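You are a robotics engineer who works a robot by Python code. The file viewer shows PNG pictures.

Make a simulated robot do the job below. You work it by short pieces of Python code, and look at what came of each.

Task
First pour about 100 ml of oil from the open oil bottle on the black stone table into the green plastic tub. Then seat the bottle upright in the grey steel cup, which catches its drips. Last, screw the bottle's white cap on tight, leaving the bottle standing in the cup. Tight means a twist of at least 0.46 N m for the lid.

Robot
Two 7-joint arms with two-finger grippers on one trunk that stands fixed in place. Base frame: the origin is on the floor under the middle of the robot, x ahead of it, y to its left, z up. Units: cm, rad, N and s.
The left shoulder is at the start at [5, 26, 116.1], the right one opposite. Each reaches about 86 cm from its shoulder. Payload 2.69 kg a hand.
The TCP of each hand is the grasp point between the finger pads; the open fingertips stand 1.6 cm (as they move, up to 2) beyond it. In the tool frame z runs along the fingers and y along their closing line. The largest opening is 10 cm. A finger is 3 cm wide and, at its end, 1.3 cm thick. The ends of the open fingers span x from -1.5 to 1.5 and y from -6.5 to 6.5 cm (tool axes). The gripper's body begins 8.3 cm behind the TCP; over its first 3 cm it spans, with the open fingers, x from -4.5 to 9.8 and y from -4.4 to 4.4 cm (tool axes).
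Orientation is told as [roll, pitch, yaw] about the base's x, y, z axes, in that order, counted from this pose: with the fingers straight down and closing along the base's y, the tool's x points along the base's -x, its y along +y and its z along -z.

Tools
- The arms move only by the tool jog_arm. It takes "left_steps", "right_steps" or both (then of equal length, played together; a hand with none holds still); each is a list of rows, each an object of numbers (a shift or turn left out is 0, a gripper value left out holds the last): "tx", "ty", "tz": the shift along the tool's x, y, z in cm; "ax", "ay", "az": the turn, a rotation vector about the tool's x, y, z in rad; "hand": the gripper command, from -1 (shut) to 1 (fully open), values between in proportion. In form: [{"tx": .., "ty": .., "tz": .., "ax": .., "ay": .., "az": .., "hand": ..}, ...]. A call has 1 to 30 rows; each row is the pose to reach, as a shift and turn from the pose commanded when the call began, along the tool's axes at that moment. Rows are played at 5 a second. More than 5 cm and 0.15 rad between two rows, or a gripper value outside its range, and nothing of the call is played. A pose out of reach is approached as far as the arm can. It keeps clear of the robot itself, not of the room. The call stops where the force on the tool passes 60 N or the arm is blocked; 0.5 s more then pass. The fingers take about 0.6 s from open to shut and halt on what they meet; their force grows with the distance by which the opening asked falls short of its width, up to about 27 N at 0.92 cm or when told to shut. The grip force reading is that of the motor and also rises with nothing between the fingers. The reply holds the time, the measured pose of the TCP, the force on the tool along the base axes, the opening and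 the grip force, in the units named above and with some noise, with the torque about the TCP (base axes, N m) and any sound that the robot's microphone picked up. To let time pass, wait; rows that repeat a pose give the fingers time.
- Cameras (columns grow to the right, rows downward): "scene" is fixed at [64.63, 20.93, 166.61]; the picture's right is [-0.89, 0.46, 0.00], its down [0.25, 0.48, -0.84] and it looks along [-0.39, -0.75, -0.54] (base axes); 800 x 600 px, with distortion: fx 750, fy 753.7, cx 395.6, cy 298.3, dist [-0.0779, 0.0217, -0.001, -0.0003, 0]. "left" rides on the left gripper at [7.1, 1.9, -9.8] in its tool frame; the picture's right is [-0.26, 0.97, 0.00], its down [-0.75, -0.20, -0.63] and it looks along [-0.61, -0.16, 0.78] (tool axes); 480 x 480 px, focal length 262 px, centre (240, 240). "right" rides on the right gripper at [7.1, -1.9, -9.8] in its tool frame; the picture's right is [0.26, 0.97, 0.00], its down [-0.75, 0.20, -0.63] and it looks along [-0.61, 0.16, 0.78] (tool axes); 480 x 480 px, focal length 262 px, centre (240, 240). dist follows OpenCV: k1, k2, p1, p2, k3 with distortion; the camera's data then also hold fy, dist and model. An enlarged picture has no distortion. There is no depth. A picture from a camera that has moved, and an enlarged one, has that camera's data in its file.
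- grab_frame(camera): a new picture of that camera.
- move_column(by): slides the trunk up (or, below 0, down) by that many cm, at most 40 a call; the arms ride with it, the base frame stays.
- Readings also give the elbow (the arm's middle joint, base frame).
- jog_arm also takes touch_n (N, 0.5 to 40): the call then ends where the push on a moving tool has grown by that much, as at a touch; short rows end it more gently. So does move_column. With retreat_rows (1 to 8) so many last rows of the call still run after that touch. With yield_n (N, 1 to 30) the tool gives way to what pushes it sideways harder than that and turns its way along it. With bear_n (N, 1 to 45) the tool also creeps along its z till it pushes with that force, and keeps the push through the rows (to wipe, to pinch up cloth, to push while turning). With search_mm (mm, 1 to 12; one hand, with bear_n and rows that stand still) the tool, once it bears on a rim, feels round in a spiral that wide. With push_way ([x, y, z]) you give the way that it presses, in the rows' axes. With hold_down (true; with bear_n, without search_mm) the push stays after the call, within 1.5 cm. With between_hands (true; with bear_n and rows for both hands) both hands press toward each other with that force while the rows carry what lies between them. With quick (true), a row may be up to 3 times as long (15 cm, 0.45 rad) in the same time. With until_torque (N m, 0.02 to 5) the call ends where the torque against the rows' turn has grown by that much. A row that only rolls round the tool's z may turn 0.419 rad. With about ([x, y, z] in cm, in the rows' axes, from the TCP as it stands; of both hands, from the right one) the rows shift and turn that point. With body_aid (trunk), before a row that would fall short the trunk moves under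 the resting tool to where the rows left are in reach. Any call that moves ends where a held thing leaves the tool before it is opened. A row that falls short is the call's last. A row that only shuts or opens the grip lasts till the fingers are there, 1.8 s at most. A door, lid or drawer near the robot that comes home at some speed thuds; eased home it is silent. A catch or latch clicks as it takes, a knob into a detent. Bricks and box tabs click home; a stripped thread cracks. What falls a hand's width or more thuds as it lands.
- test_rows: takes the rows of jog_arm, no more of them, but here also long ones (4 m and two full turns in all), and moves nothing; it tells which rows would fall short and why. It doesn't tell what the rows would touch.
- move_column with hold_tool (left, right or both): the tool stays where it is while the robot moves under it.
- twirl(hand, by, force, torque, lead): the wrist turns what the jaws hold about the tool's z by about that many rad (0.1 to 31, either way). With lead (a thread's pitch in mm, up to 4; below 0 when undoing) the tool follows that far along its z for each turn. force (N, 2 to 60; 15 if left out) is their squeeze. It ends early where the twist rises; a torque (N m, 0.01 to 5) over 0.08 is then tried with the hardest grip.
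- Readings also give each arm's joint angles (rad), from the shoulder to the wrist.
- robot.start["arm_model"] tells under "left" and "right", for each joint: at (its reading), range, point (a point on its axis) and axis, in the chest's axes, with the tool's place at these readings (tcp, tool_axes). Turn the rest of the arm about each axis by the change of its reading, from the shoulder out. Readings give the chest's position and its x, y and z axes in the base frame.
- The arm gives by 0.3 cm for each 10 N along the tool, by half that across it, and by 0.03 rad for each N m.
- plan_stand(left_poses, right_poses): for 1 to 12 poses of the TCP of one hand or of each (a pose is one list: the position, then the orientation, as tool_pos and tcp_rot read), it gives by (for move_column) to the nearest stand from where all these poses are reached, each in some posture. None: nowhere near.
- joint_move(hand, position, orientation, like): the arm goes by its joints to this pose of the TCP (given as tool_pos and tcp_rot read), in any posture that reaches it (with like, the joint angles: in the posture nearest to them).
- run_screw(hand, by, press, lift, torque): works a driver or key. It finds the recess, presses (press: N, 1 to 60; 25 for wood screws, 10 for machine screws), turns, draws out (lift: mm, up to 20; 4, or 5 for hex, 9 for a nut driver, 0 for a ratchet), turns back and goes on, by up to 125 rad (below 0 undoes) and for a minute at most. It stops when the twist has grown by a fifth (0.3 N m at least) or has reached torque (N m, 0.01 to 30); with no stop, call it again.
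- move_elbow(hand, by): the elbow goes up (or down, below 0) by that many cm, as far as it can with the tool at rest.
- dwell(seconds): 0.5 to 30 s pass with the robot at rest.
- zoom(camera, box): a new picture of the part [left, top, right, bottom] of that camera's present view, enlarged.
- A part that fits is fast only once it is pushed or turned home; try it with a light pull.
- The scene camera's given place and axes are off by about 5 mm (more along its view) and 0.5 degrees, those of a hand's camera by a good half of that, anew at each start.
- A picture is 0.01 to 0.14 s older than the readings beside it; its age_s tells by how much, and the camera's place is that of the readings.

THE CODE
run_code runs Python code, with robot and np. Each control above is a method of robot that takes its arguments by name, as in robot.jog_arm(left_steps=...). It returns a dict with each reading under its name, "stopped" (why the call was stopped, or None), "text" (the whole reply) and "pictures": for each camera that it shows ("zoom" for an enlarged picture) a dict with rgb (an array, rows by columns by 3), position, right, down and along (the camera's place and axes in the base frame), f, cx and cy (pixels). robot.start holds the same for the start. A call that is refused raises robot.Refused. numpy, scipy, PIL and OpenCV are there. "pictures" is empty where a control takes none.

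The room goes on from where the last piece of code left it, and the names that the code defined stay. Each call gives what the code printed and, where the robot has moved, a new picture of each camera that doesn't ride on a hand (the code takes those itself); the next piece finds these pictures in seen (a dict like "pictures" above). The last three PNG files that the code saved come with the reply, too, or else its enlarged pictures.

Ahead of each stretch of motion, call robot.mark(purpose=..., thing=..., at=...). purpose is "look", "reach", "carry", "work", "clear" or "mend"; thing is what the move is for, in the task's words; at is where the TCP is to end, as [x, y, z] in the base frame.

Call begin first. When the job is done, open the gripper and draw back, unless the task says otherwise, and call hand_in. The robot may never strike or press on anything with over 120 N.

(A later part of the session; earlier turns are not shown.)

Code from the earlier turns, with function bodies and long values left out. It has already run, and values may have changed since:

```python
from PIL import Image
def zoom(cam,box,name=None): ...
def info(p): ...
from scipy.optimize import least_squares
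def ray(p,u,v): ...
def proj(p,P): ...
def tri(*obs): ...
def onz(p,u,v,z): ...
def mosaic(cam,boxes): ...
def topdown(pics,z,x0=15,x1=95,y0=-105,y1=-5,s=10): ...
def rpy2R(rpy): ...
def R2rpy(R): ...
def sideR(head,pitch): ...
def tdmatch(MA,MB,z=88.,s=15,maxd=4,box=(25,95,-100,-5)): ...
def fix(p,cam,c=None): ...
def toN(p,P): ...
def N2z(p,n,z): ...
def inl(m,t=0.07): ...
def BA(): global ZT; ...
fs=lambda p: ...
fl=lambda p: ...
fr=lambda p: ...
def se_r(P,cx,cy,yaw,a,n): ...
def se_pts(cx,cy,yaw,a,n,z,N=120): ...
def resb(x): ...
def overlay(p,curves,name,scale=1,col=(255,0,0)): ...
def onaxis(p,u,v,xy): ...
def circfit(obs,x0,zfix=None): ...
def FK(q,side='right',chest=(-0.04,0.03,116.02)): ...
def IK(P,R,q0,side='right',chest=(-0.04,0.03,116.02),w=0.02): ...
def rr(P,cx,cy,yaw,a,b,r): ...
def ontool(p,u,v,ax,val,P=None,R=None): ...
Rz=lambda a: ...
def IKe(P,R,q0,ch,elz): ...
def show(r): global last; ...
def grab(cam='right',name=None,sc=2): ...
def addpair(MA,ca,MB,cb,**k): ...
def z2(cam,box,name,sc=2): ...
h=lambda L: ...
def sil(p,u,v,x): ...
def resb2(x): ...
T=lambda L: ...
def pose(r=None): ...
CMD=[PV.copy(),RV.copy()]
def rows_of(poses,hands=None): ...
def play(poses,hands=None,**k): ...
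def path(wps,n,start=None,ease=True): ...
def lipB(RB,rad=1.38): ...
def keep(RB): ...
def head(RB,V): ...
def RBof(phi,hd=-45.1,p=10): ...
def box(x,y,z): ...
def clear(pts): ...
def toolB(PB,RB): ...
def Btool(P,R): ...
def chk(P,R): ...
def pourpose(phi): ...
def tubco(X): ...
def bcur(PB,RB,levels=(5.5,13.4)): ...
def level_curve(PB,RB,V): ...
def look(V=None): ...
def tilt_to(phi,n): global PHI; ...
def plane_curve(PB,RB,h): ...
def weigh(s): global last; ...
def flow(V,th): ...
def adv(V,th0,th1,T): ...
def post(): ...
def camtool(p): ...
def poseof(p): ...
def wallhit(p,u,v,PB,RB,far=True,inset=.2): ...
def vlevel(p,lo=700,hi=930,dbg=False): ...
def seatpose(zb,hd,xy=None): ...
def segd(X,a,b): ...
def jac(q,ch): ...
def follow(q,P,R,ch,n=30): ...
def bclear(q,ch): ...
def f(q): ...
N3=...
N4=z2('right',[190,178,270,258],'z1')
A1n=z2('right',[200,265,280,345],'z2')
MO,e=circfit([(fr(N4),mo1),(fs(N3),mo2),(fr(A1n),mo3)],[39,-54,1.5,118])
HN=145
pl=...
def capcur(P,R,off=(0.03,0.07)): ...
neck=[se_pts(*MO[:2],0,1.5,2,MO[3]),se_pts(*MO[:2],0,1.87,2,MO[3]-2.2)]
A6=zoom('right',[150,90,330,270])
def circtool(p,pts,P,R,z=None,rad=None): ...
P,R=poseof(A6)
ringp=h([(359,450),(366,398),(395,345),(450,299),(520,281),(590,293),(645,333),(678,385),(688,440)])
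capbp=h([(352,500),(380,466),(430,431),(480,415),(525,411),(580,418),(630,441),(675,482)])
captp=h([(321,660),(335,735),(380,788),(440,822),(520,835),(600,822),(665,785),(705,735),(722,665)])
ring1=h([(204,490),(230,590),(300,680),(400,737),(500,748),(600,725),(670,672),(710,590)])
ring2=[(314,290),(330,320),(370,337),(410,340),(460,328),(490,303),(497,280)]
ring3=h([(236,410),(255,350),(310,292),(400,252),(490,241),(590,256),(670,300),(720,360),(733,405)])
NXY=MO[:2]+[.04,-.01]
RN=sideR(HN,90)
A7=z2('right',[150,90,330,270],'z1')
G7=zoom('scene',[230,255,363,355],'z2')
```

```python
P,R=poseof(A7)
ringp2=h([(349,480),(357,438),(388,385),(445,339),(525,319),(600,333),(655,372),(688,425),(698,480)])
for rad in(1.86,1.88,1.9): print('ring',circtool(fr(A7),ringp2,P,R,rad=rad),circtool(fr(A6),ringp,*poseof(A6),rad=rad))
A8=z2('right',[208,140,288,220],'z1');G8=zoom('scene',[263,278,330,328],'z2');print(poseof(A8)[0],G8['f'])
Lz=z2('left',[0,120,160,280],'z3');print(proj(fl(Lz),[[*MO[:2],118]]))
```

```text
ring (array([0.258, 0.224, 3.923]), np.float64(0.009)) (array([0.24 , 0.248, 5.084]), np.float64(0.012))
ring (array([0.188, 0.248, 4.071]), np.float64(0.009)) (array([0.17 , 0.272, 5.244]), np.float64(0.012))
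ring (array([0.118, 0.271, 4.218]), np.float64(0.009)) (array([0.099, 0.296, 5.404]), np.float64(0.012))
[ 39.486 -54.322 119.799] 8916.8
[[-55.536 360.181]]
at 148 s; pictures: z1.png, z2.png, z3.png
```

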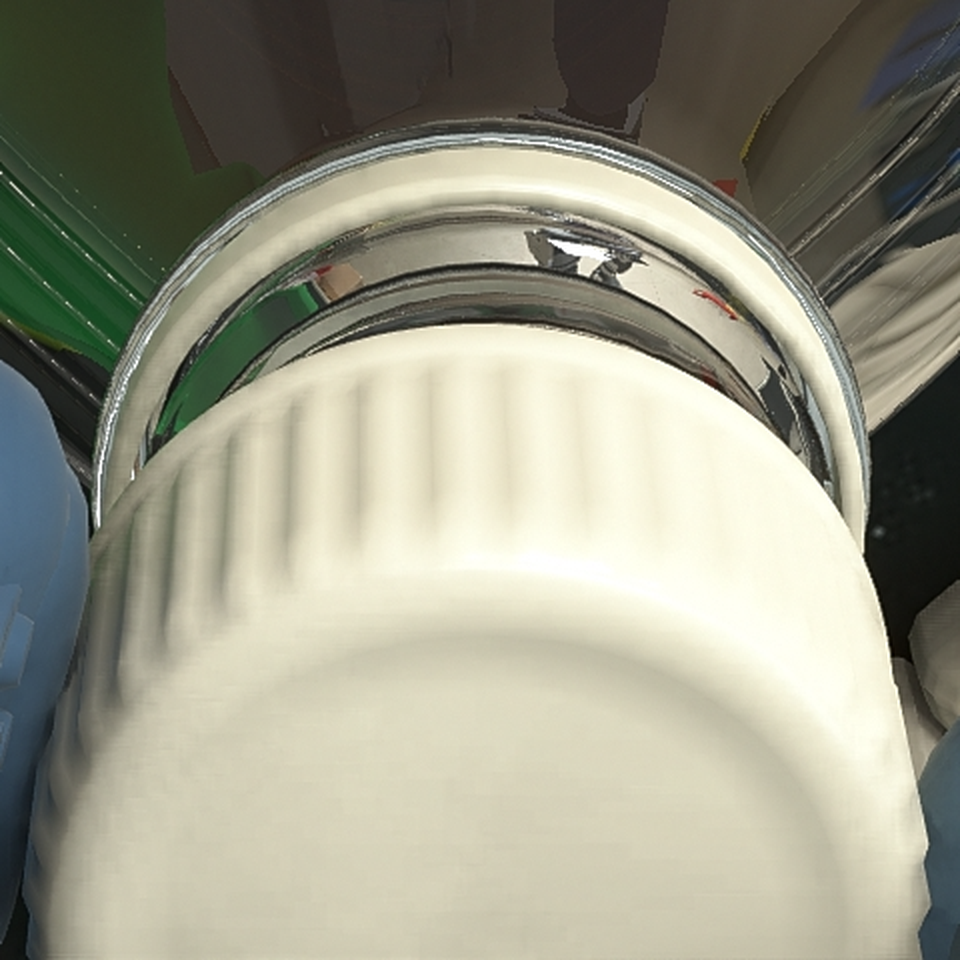

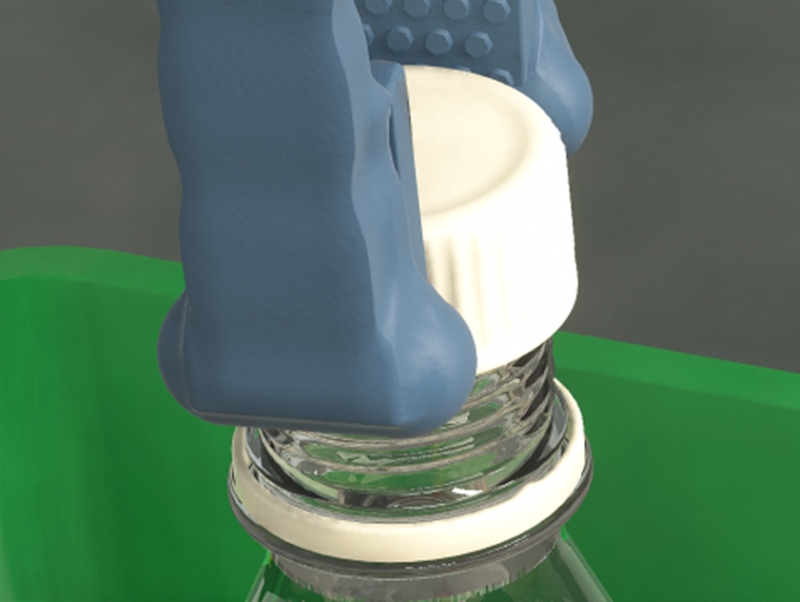

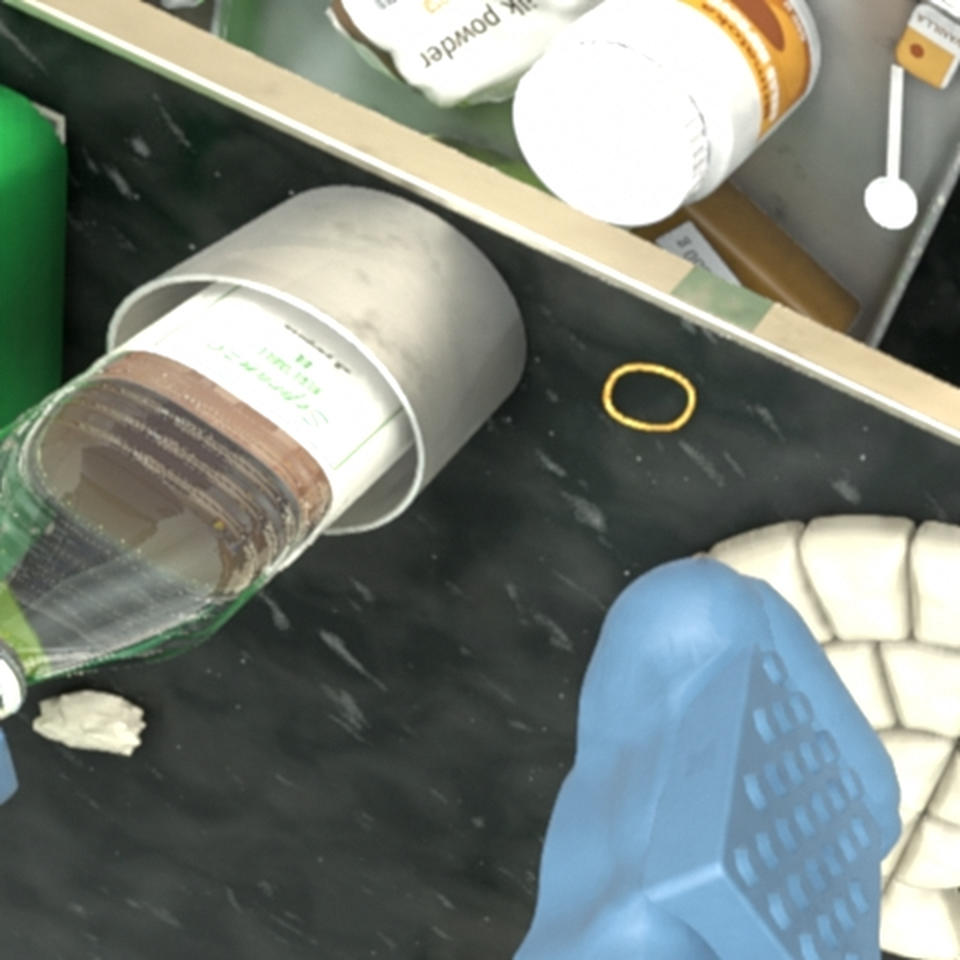

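```python
rows=[dict(tx=.04,ty=.13,tz=z) for z in(-.12,-.05,.15,.35,.55,.75,.95,1.15,1.35,1.55)]
r=robot.jog_arm(right_steps=rows,touch_n=5);show(r);CMD[:]=pose()
A7=z2('right',[150,90,330,270],'z1');G8=zoom('scene',[263,278,330,328],'z2');print(poseof(A7)[0])
```

```text
t 150.2 stop stopped in row 10 (right hand): the force on the tool changed by as much as was asked; the commanded pose now lies on the row's line, as far along as the tool got pos [39.43, -53.95, 118.65] rot [0.002, 0.003, -0.613] F [0.1, -1.0, -0.5] None T [-0.09, 0.03, -0.01] w 3.65 26.9 q [-0.087, 1.894, 0.241, 1.66, -1.234, 1.682, -2.368] elb [7.94, -56.98, 134.68] chest 124.29
[ 39.434 -53.991 118.677]
at 150 s; pictures: scene, z1.png, z2.png
```

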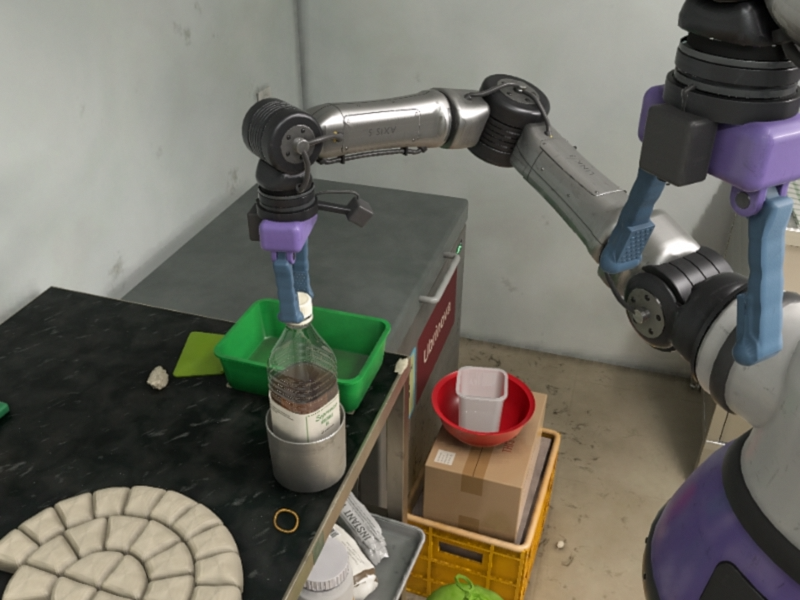

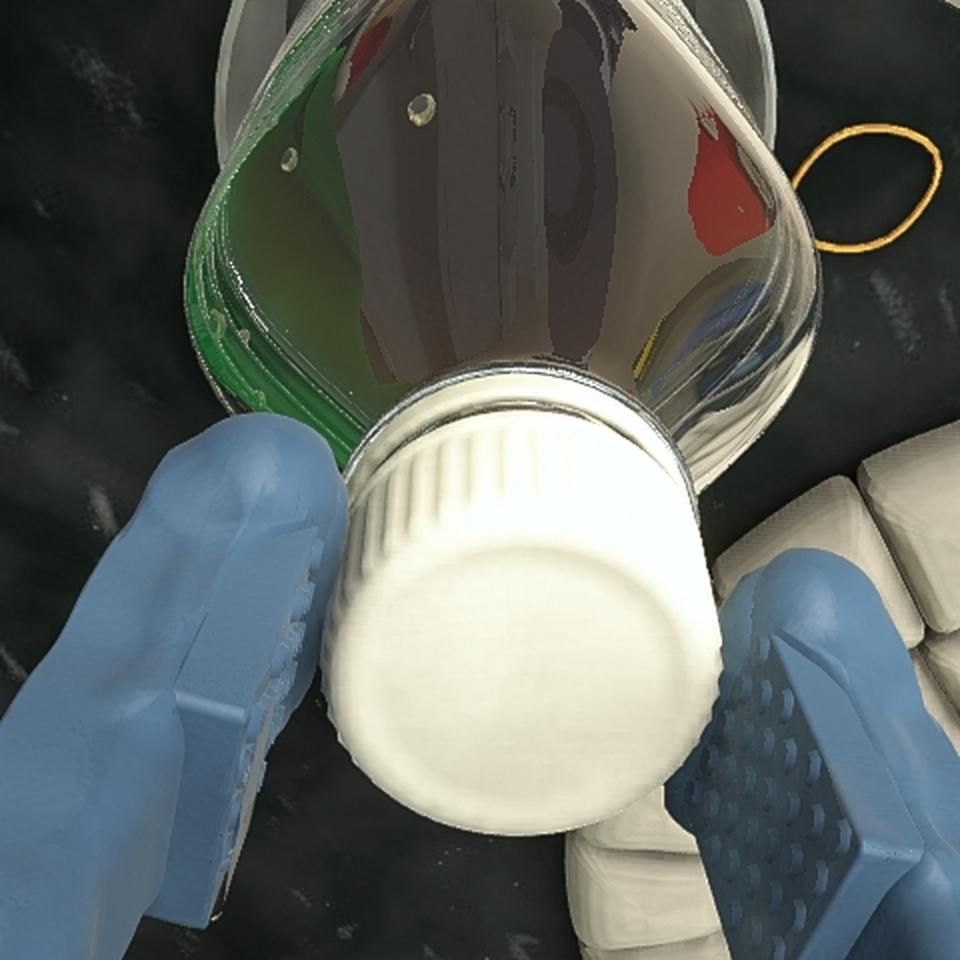

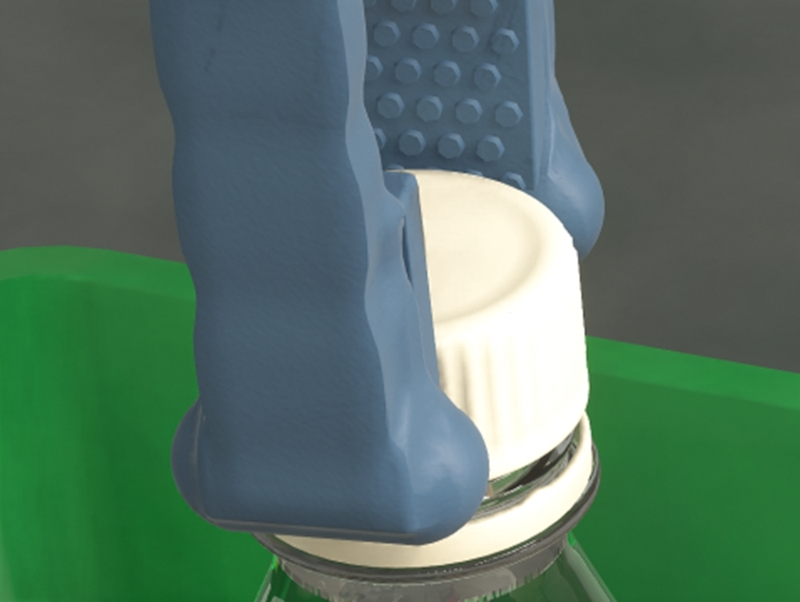

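```python
robot.mark(purpose='work',thing='white cap',at=[39.43,-54.0,118.3])
Gb0=zoom('scene',[200,280,420,500]);Lb0=zoom('left',[0,120,120,240])
ang=np.r_[.08,.22,np.arange(.42,5.2,.22),5.3]
r=robot.jog_arm(right_steps=[dict(az=float(a)) for a in ang],bear_n=9,until_torque=.16);show(r);CMD[:]=pose()
print([l for l in r['text'].split('\n') if not l.startswith(('left_','right_','clock','trunk','chest'))])
def three(ref=None):
    a=zoom('right',[130,70,350,290]);g=zoom('scene',[263,283,330,333],'z2');gb=zoom('scene',[200,280,420,500],'z3');lb=zoom('left',[0,120,120,240])
    Image.fromarray(np.hstack([a['rgb'],Lb0['rgb'],lb['rgb']])).resize((1920,640),Image.LANCZOS).save('z1.png');print(poseof(a)[0]);return a,g,gb,lb
S1=three()
```

```text
t 156.8 stop stopped in row 25 (right hand): the torque grew by the amount asked; the commanded pose is now the measured one pos [39.58, -53.86, 118.41] rot [0.001, -0.003, 0.379] F [-1.3, 0.0, 2.3] None T [0.04, 0.07, 0.0] w 3.65 26.9 q [-0.171, 2.581, -0.386, 1.663, -0.485, 1.124, 2.459] elb [11.64, -44.28, 150.9] chest 124.28
["right joints allow a turn about the tool's z of: [0.524, -5.934]", 'stopped in row 25 (right hand): the torque grew by the amount asked; the commanded pose is now the measured one']
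[ 39.485 -54.025 118.275]
at 157 s; pictures: scene, z2.png, z3.png, z1.png
```

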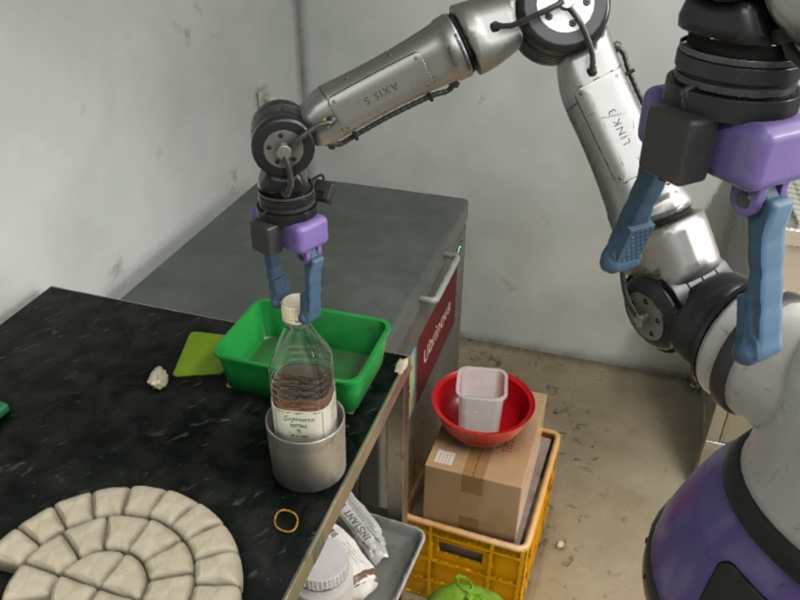

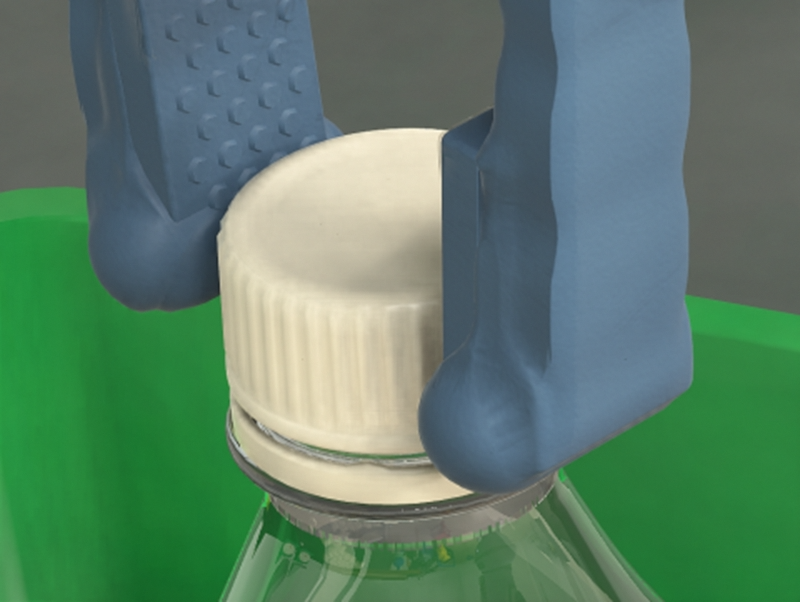

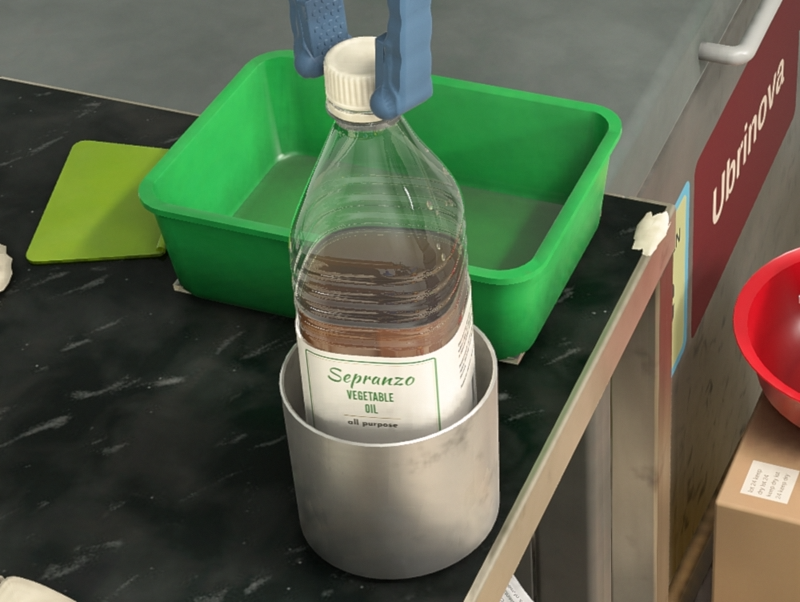

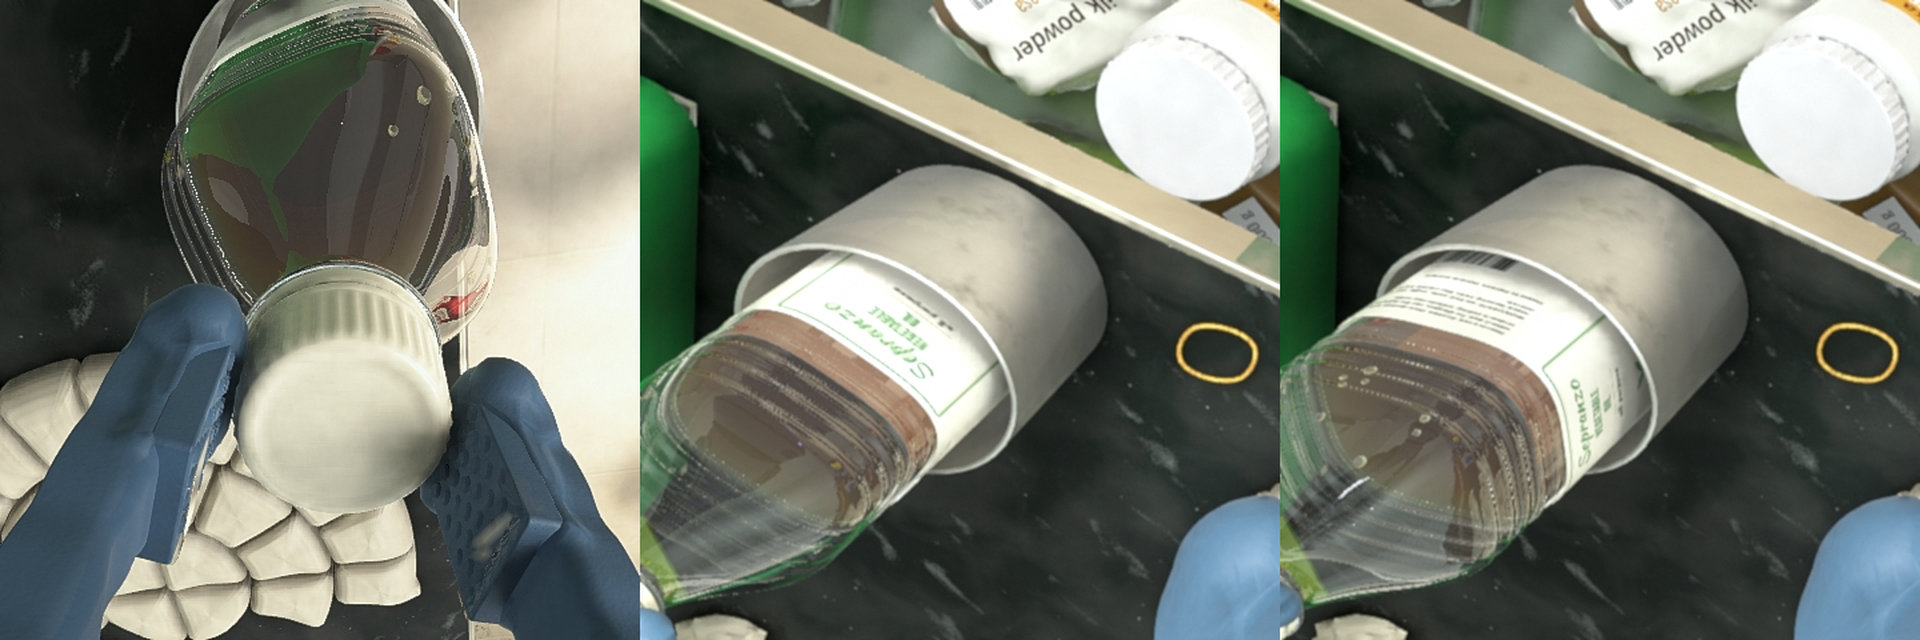

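```python
r=robot.jog_arm(right_steps=[dict(tz=z) for z in(.3,.6,.85,1.0,1.0,1.0)]);show(r)
Fz=r['right_mean force'][2];z0=r['right_tool_pos'][2]
if Fz>18:
    r=robot.jog_arm(right_steps=[dict(az=a) for a in(.05,.1,.15,.2,.25,.25,.25)]);show(r)
S2=three()
```

```text
t 158.2 stop None pos [39.56, -53.82, 118.39] rot [-0.005, -0.007, 0.378] F [-1.0, 0.1, 21.0] [-1.01, 0.03, 22.16] T [0.16, 0.17, -0.01] w 3.65 27.0 q [-0.136, 2.492, -0.323, 1.662, -0.606, 1.166, 2.546] elb [10.52, -46.42, 149.42] chest 124.16
t 159.7 stop None pos [39.64, -53.83, 118.47] rot [-0.003, -0.009, 0.139] F [-0.4, 0.1, 17.6] [-0.17, 0.46, 18.46] T [0.08, 0.03, 0.25] w 3.65 26.6 q [-0.119, 2.452, -0.29, 1.662, -0.66, 1.192, 2.827] elb [9.78, -47.44, 148.57] chest 124.15
[ 39.576 -53.852 118.482]
at 160 s; pictures: scene, z2.png, z3.png, z1.png
```

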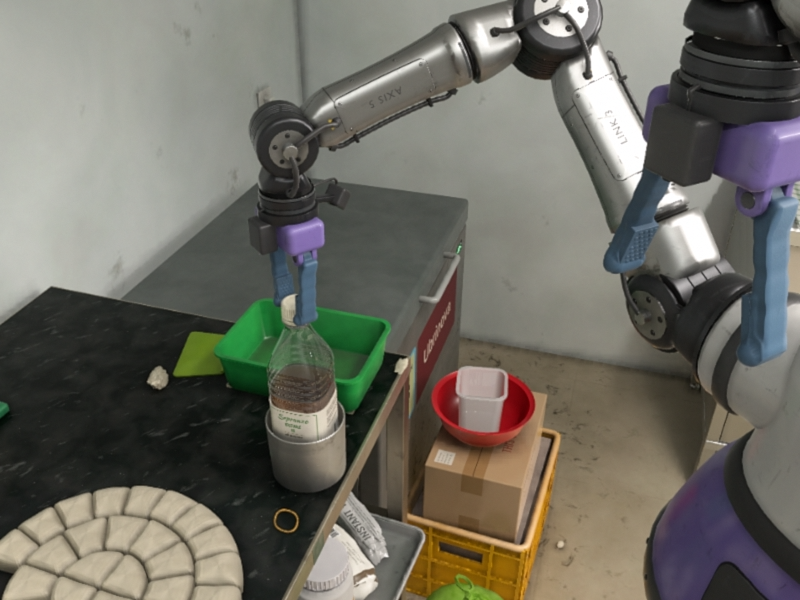

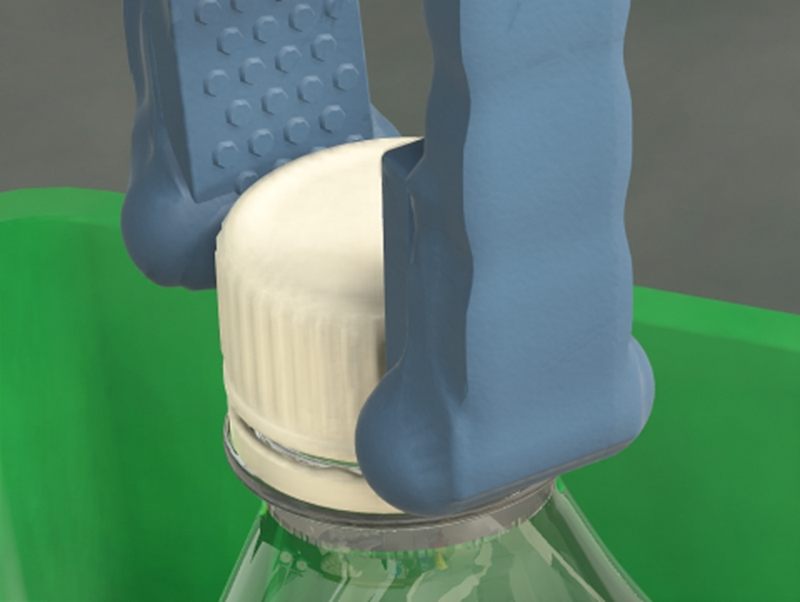

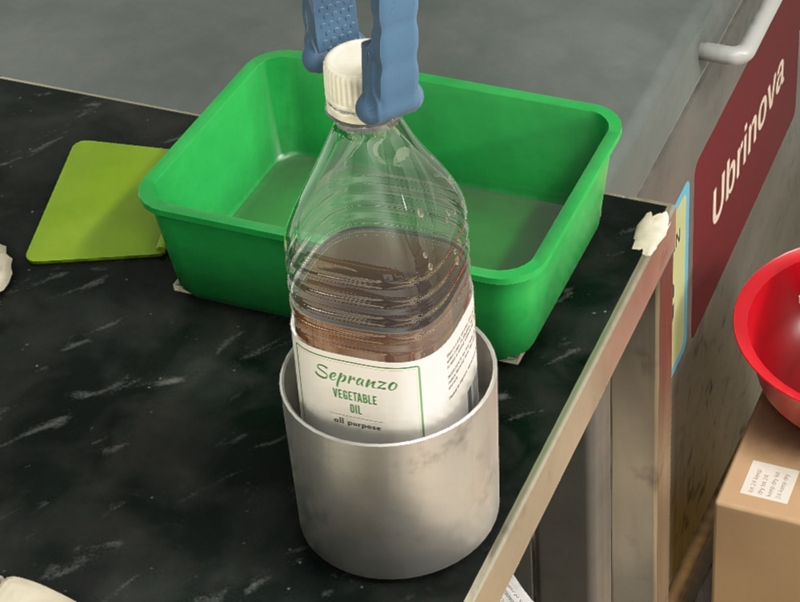

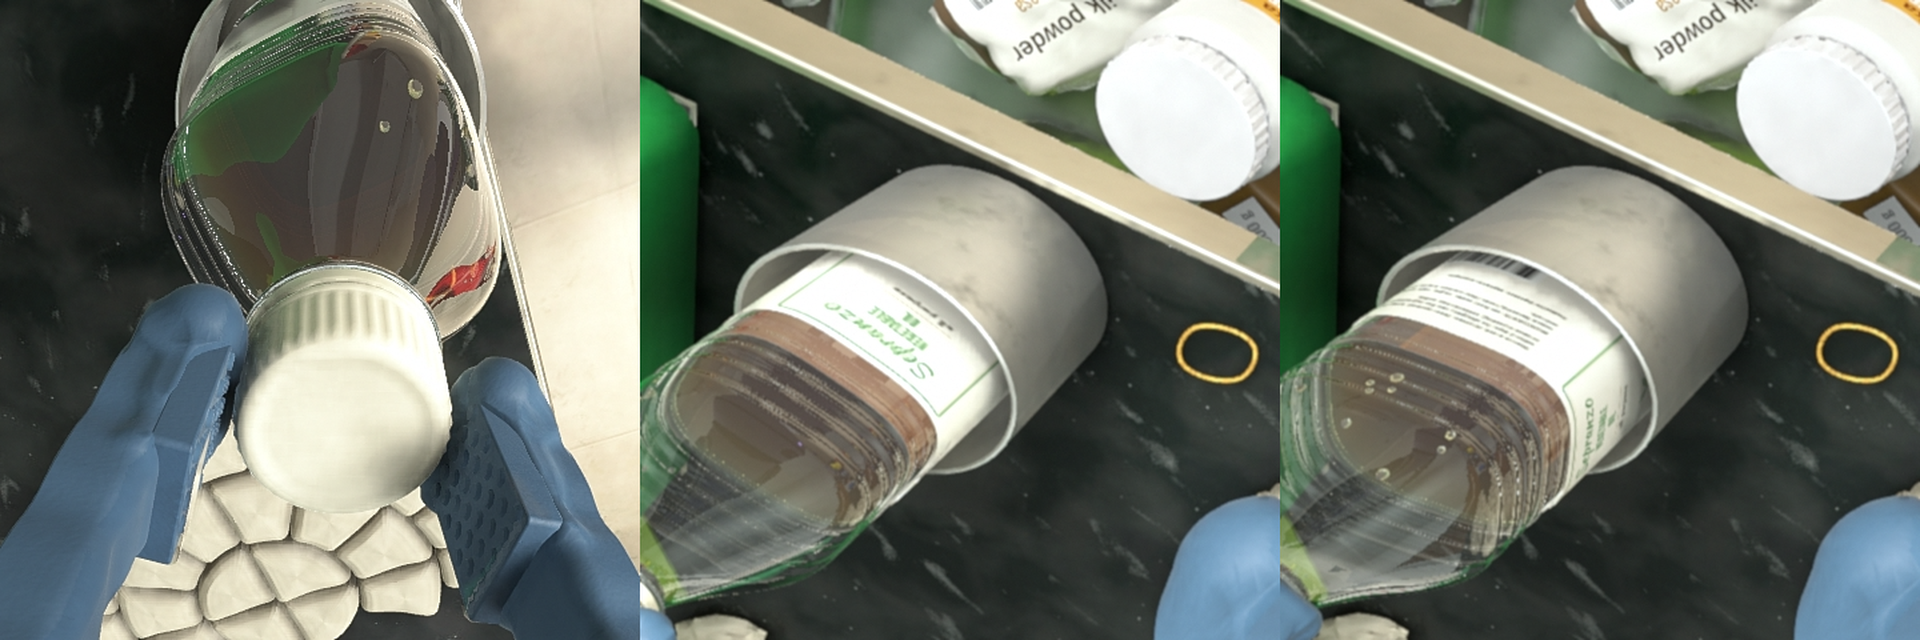

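```python
def tq(n=4):
    L=[]
    for i in range(n):
        r=robot.dwell(seconds=.5);L.append(r['right_mean force']+r['right_torque'])
    L=np.array(L);print('Fz',L[:,2],'Tz',L[:,5],'mean',L.mean(0));show(r);return L.mean(0)
m=tq(3)
r=robot.jog_arm(right_steps=[dict(tz=z) for z in(.25,.5,.6,.6,.6)]);show(r)
print([l for l in r['text'].split('\n') if not l.startswith(('left_','right_','clock','trunk','chest'))])
S3=three()
```

```text
Fz [18.48 18.36 18.5 ] Tz [0.19 0.15 0.08] mean [ 0.427  0.82  18.447  0.083  0.007  0.14 ]
t 161.2 stop None pos [39.64, -53.83, 118.47] rot [-0.004, -0.007, 0.131] F [0.6, 1.0, 19.1] [0.58, 0.73, 18.5] T [0.07, 0.02, 0.08] w 3.65 26.8 q [-0.119, 2.452, -0.291, 1.662, -0.658, 1.19, 2.834] elb [10.0, -47.24, 148.91] chest 124.16
t 162.3 stop None pos [39.66, -53.79, 118.46] rot [-0.008, -0.011, 0.133] F [0.3, 0.0, 29.1] [-0.15, -0.28, 29.27] T [0.07, 0.07, 0.02] w 3.65 27.1 q [-0.12, 2.452, -0.291, 1.662, -0.66, 1.185, 2.834] elb [10.0, -47.24, 148.91] chest 124.13
["right joints allow a turn about the tool's z of: [0.175, -6.109]"]
[ 39.67  -53.923 118.241]
at 162 s; pictures: scene, z2.png, z3.png, z1.png
```

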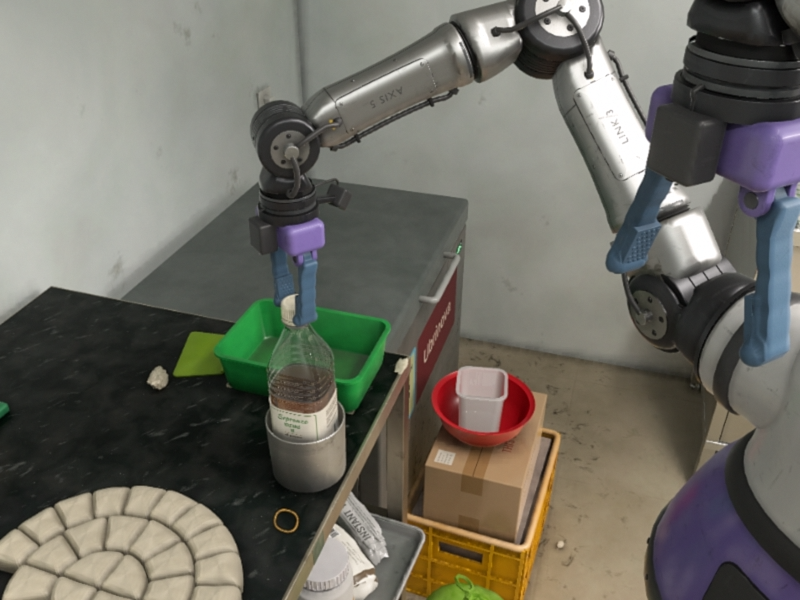

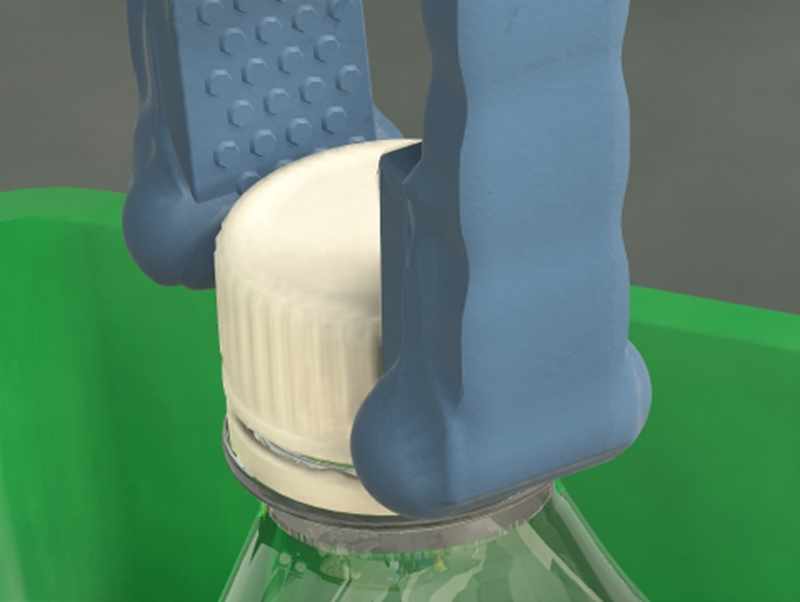

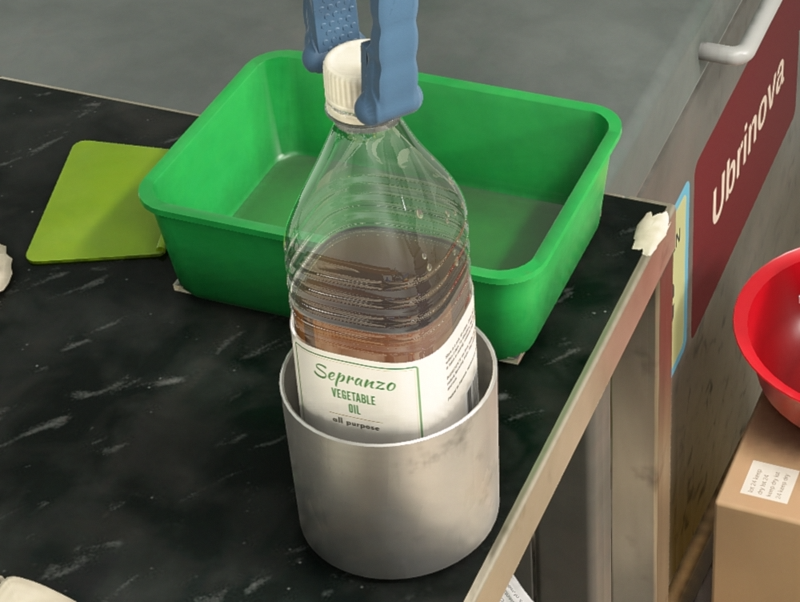

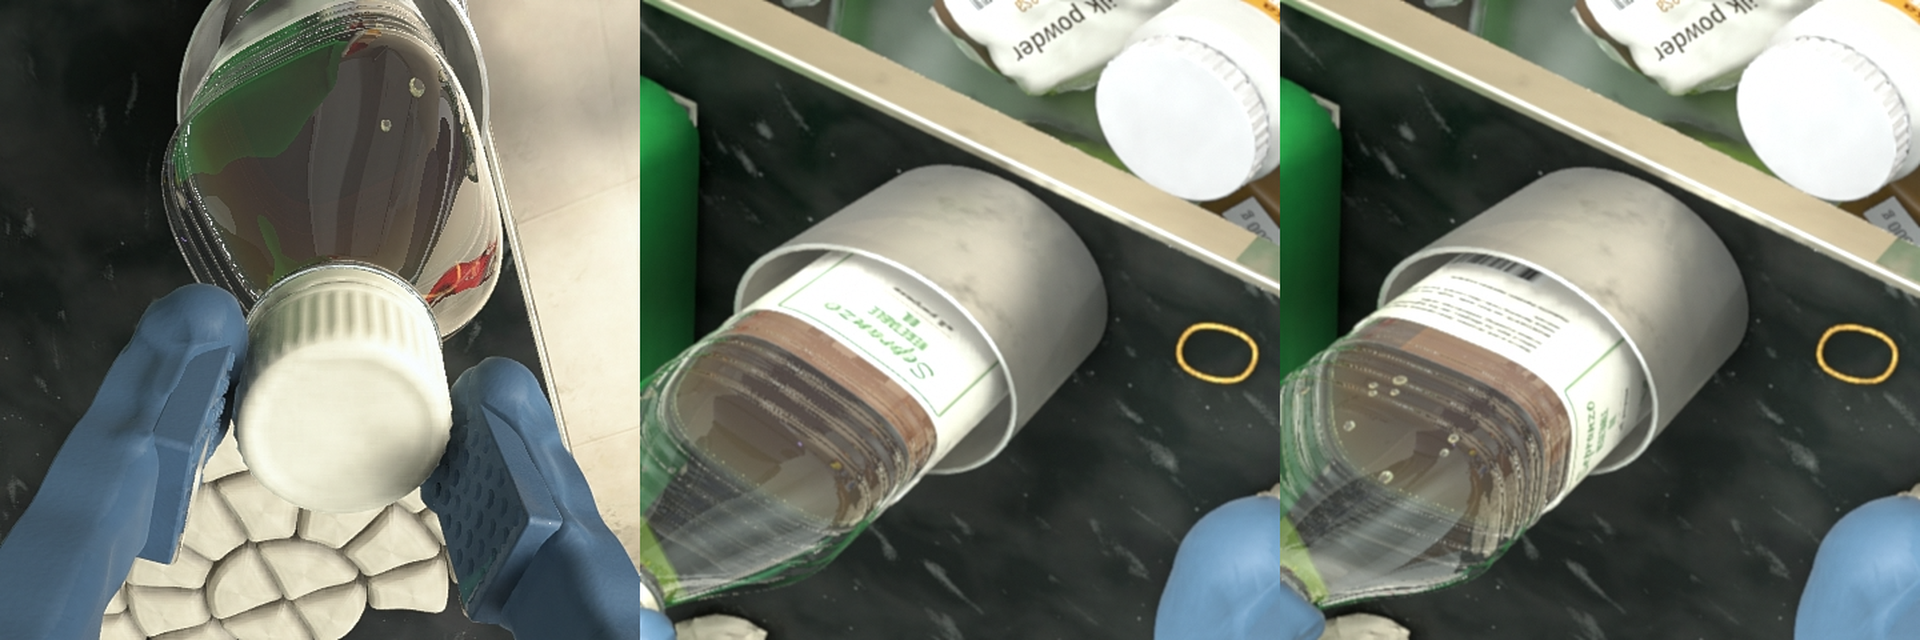

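```python
rows=[dict(tz=-.8),dict(tz=-1.47),dict(tz=-1.47,hand=0.0)]+[dict(tz=-1.47,az=a) for a in(-.25,-.6,-1.0,-1.35,-1.6)]
r=robot.jog_arm(right_steps=rows);show(r);CMD[:]=pose()
A9=zoom('right',[150,90,330,270]);P,R=poseof(A9);print(P)
overlay(fr(A9),[se_pts(.139,.157,0,1.826,2,2.05)@R.T+P,se_pts(.128,.159,0,1.77,2,.45)@R.T+P],'z1',2)
G8=zoom('scene',[263,283,330,333],'z2')
```

```text
t 164.8 stop None pos [39.56, -53.8, 118.18] rot [-0.005, -0.002, 1.733] F [-0.6, 0.0, -0.1] None T [0.0, -0.02, 0.0] w 4.98 0.1 q [-0.037, 2.175, -0.084, 1.667, -0.972, 1.407, 1.442] elb [7.62, -53.46, 142.87] chest 124.08
[ 39.584 -54.034 118.28 ]
at 165 s; pictures: scene, z1.png, z2.png
```

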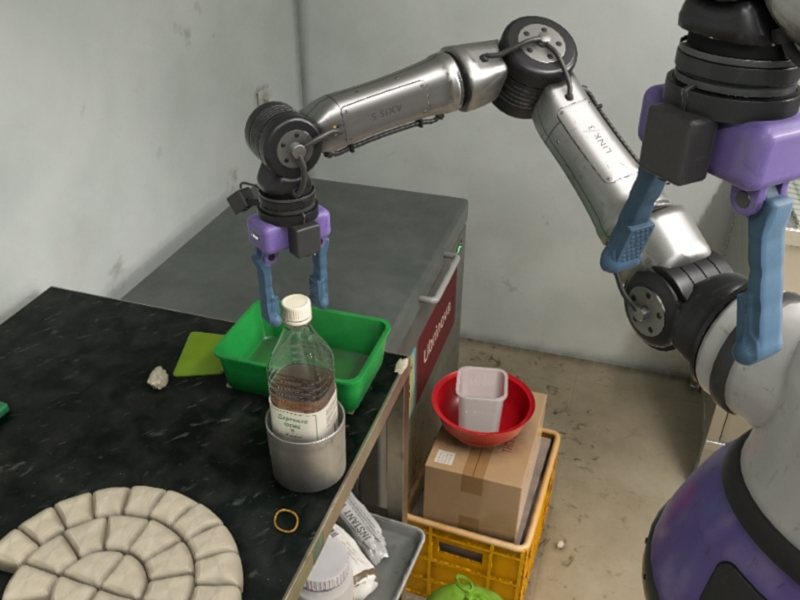

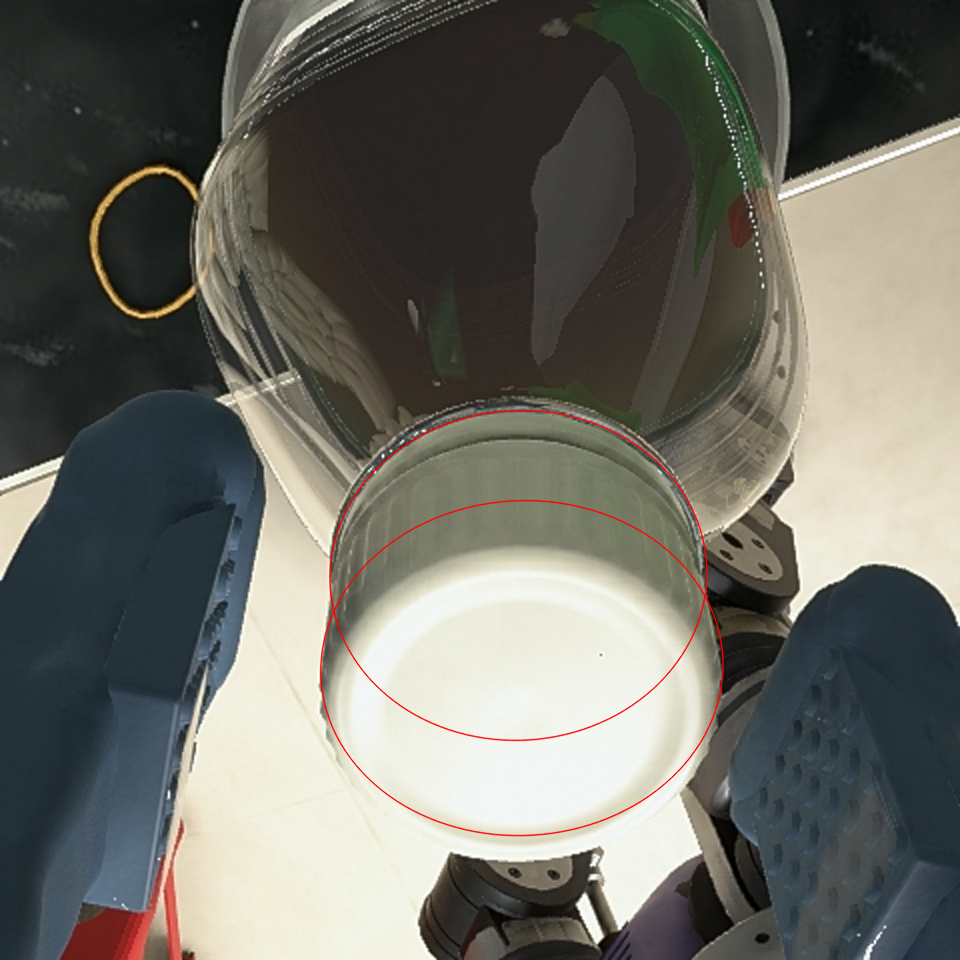

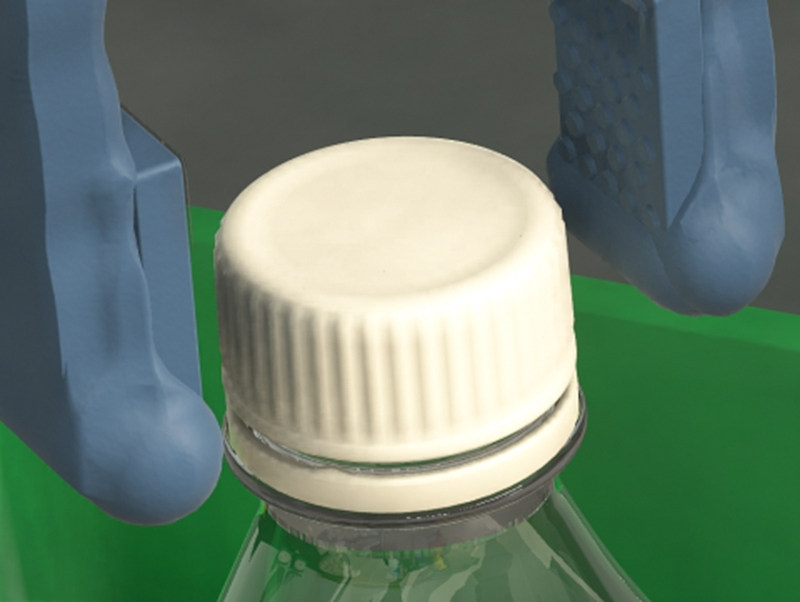

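```python
rows=[dict(tx=-.25,tz=-.05,hand=-.2),dict(tx=-.25,tz=-.05,hand=-1),dict(tx=-.25,tz=-.05)]
r=robot.jog_arm(right_steps=rows);show(r)
A10=zoom('right',[130,70,350,290])
r=robot.jog_arm(right_steps=[dict(tz=z) for z in(.4,.9,1.4,1.75,2.0,2.0,2.0)]);show(r)
S4=three()
Image.fromarray(np.hstack([A10['rgb'],S4[0]['rgb']])).resize((1920,960),Image.LANCZOS).save('z1.png')
```

```text
t 165.6 stop None pos [39.65, -53.67, 118.29] rot [-0.005, 0.0, 1.733] F [-0.9, 0.4, -0.4] [-0.32, -0.23, 0.13] T [-0.01, 0.04, 0.01] w 3.59 26.8 q [-0.035, 2.178, -0.084, 1.672, -0.97, 1.405, 1.447] elb [7.62, -53.02, 142.8] chest 124.08
t 167.1 stop None pos [39.62, -53.63, 118.11] rot [-0.017, 0.017, 1.729] F [-0.5, -2.2, 36.4] [-0.56, -2.44, 35.69] T [-0.07, 0.04, 0.0] w 3.59 26.9 q [-0.033, 2.176, -0.091, 1.682, -0.986, 1.384, 1.456] elb [7.62, -53.02, 142.8] chest 124.14
[ 39.599 -53.59  118.22 ]
at 167 s; pictures: scene, z2.png, z3.png, z1.png
```

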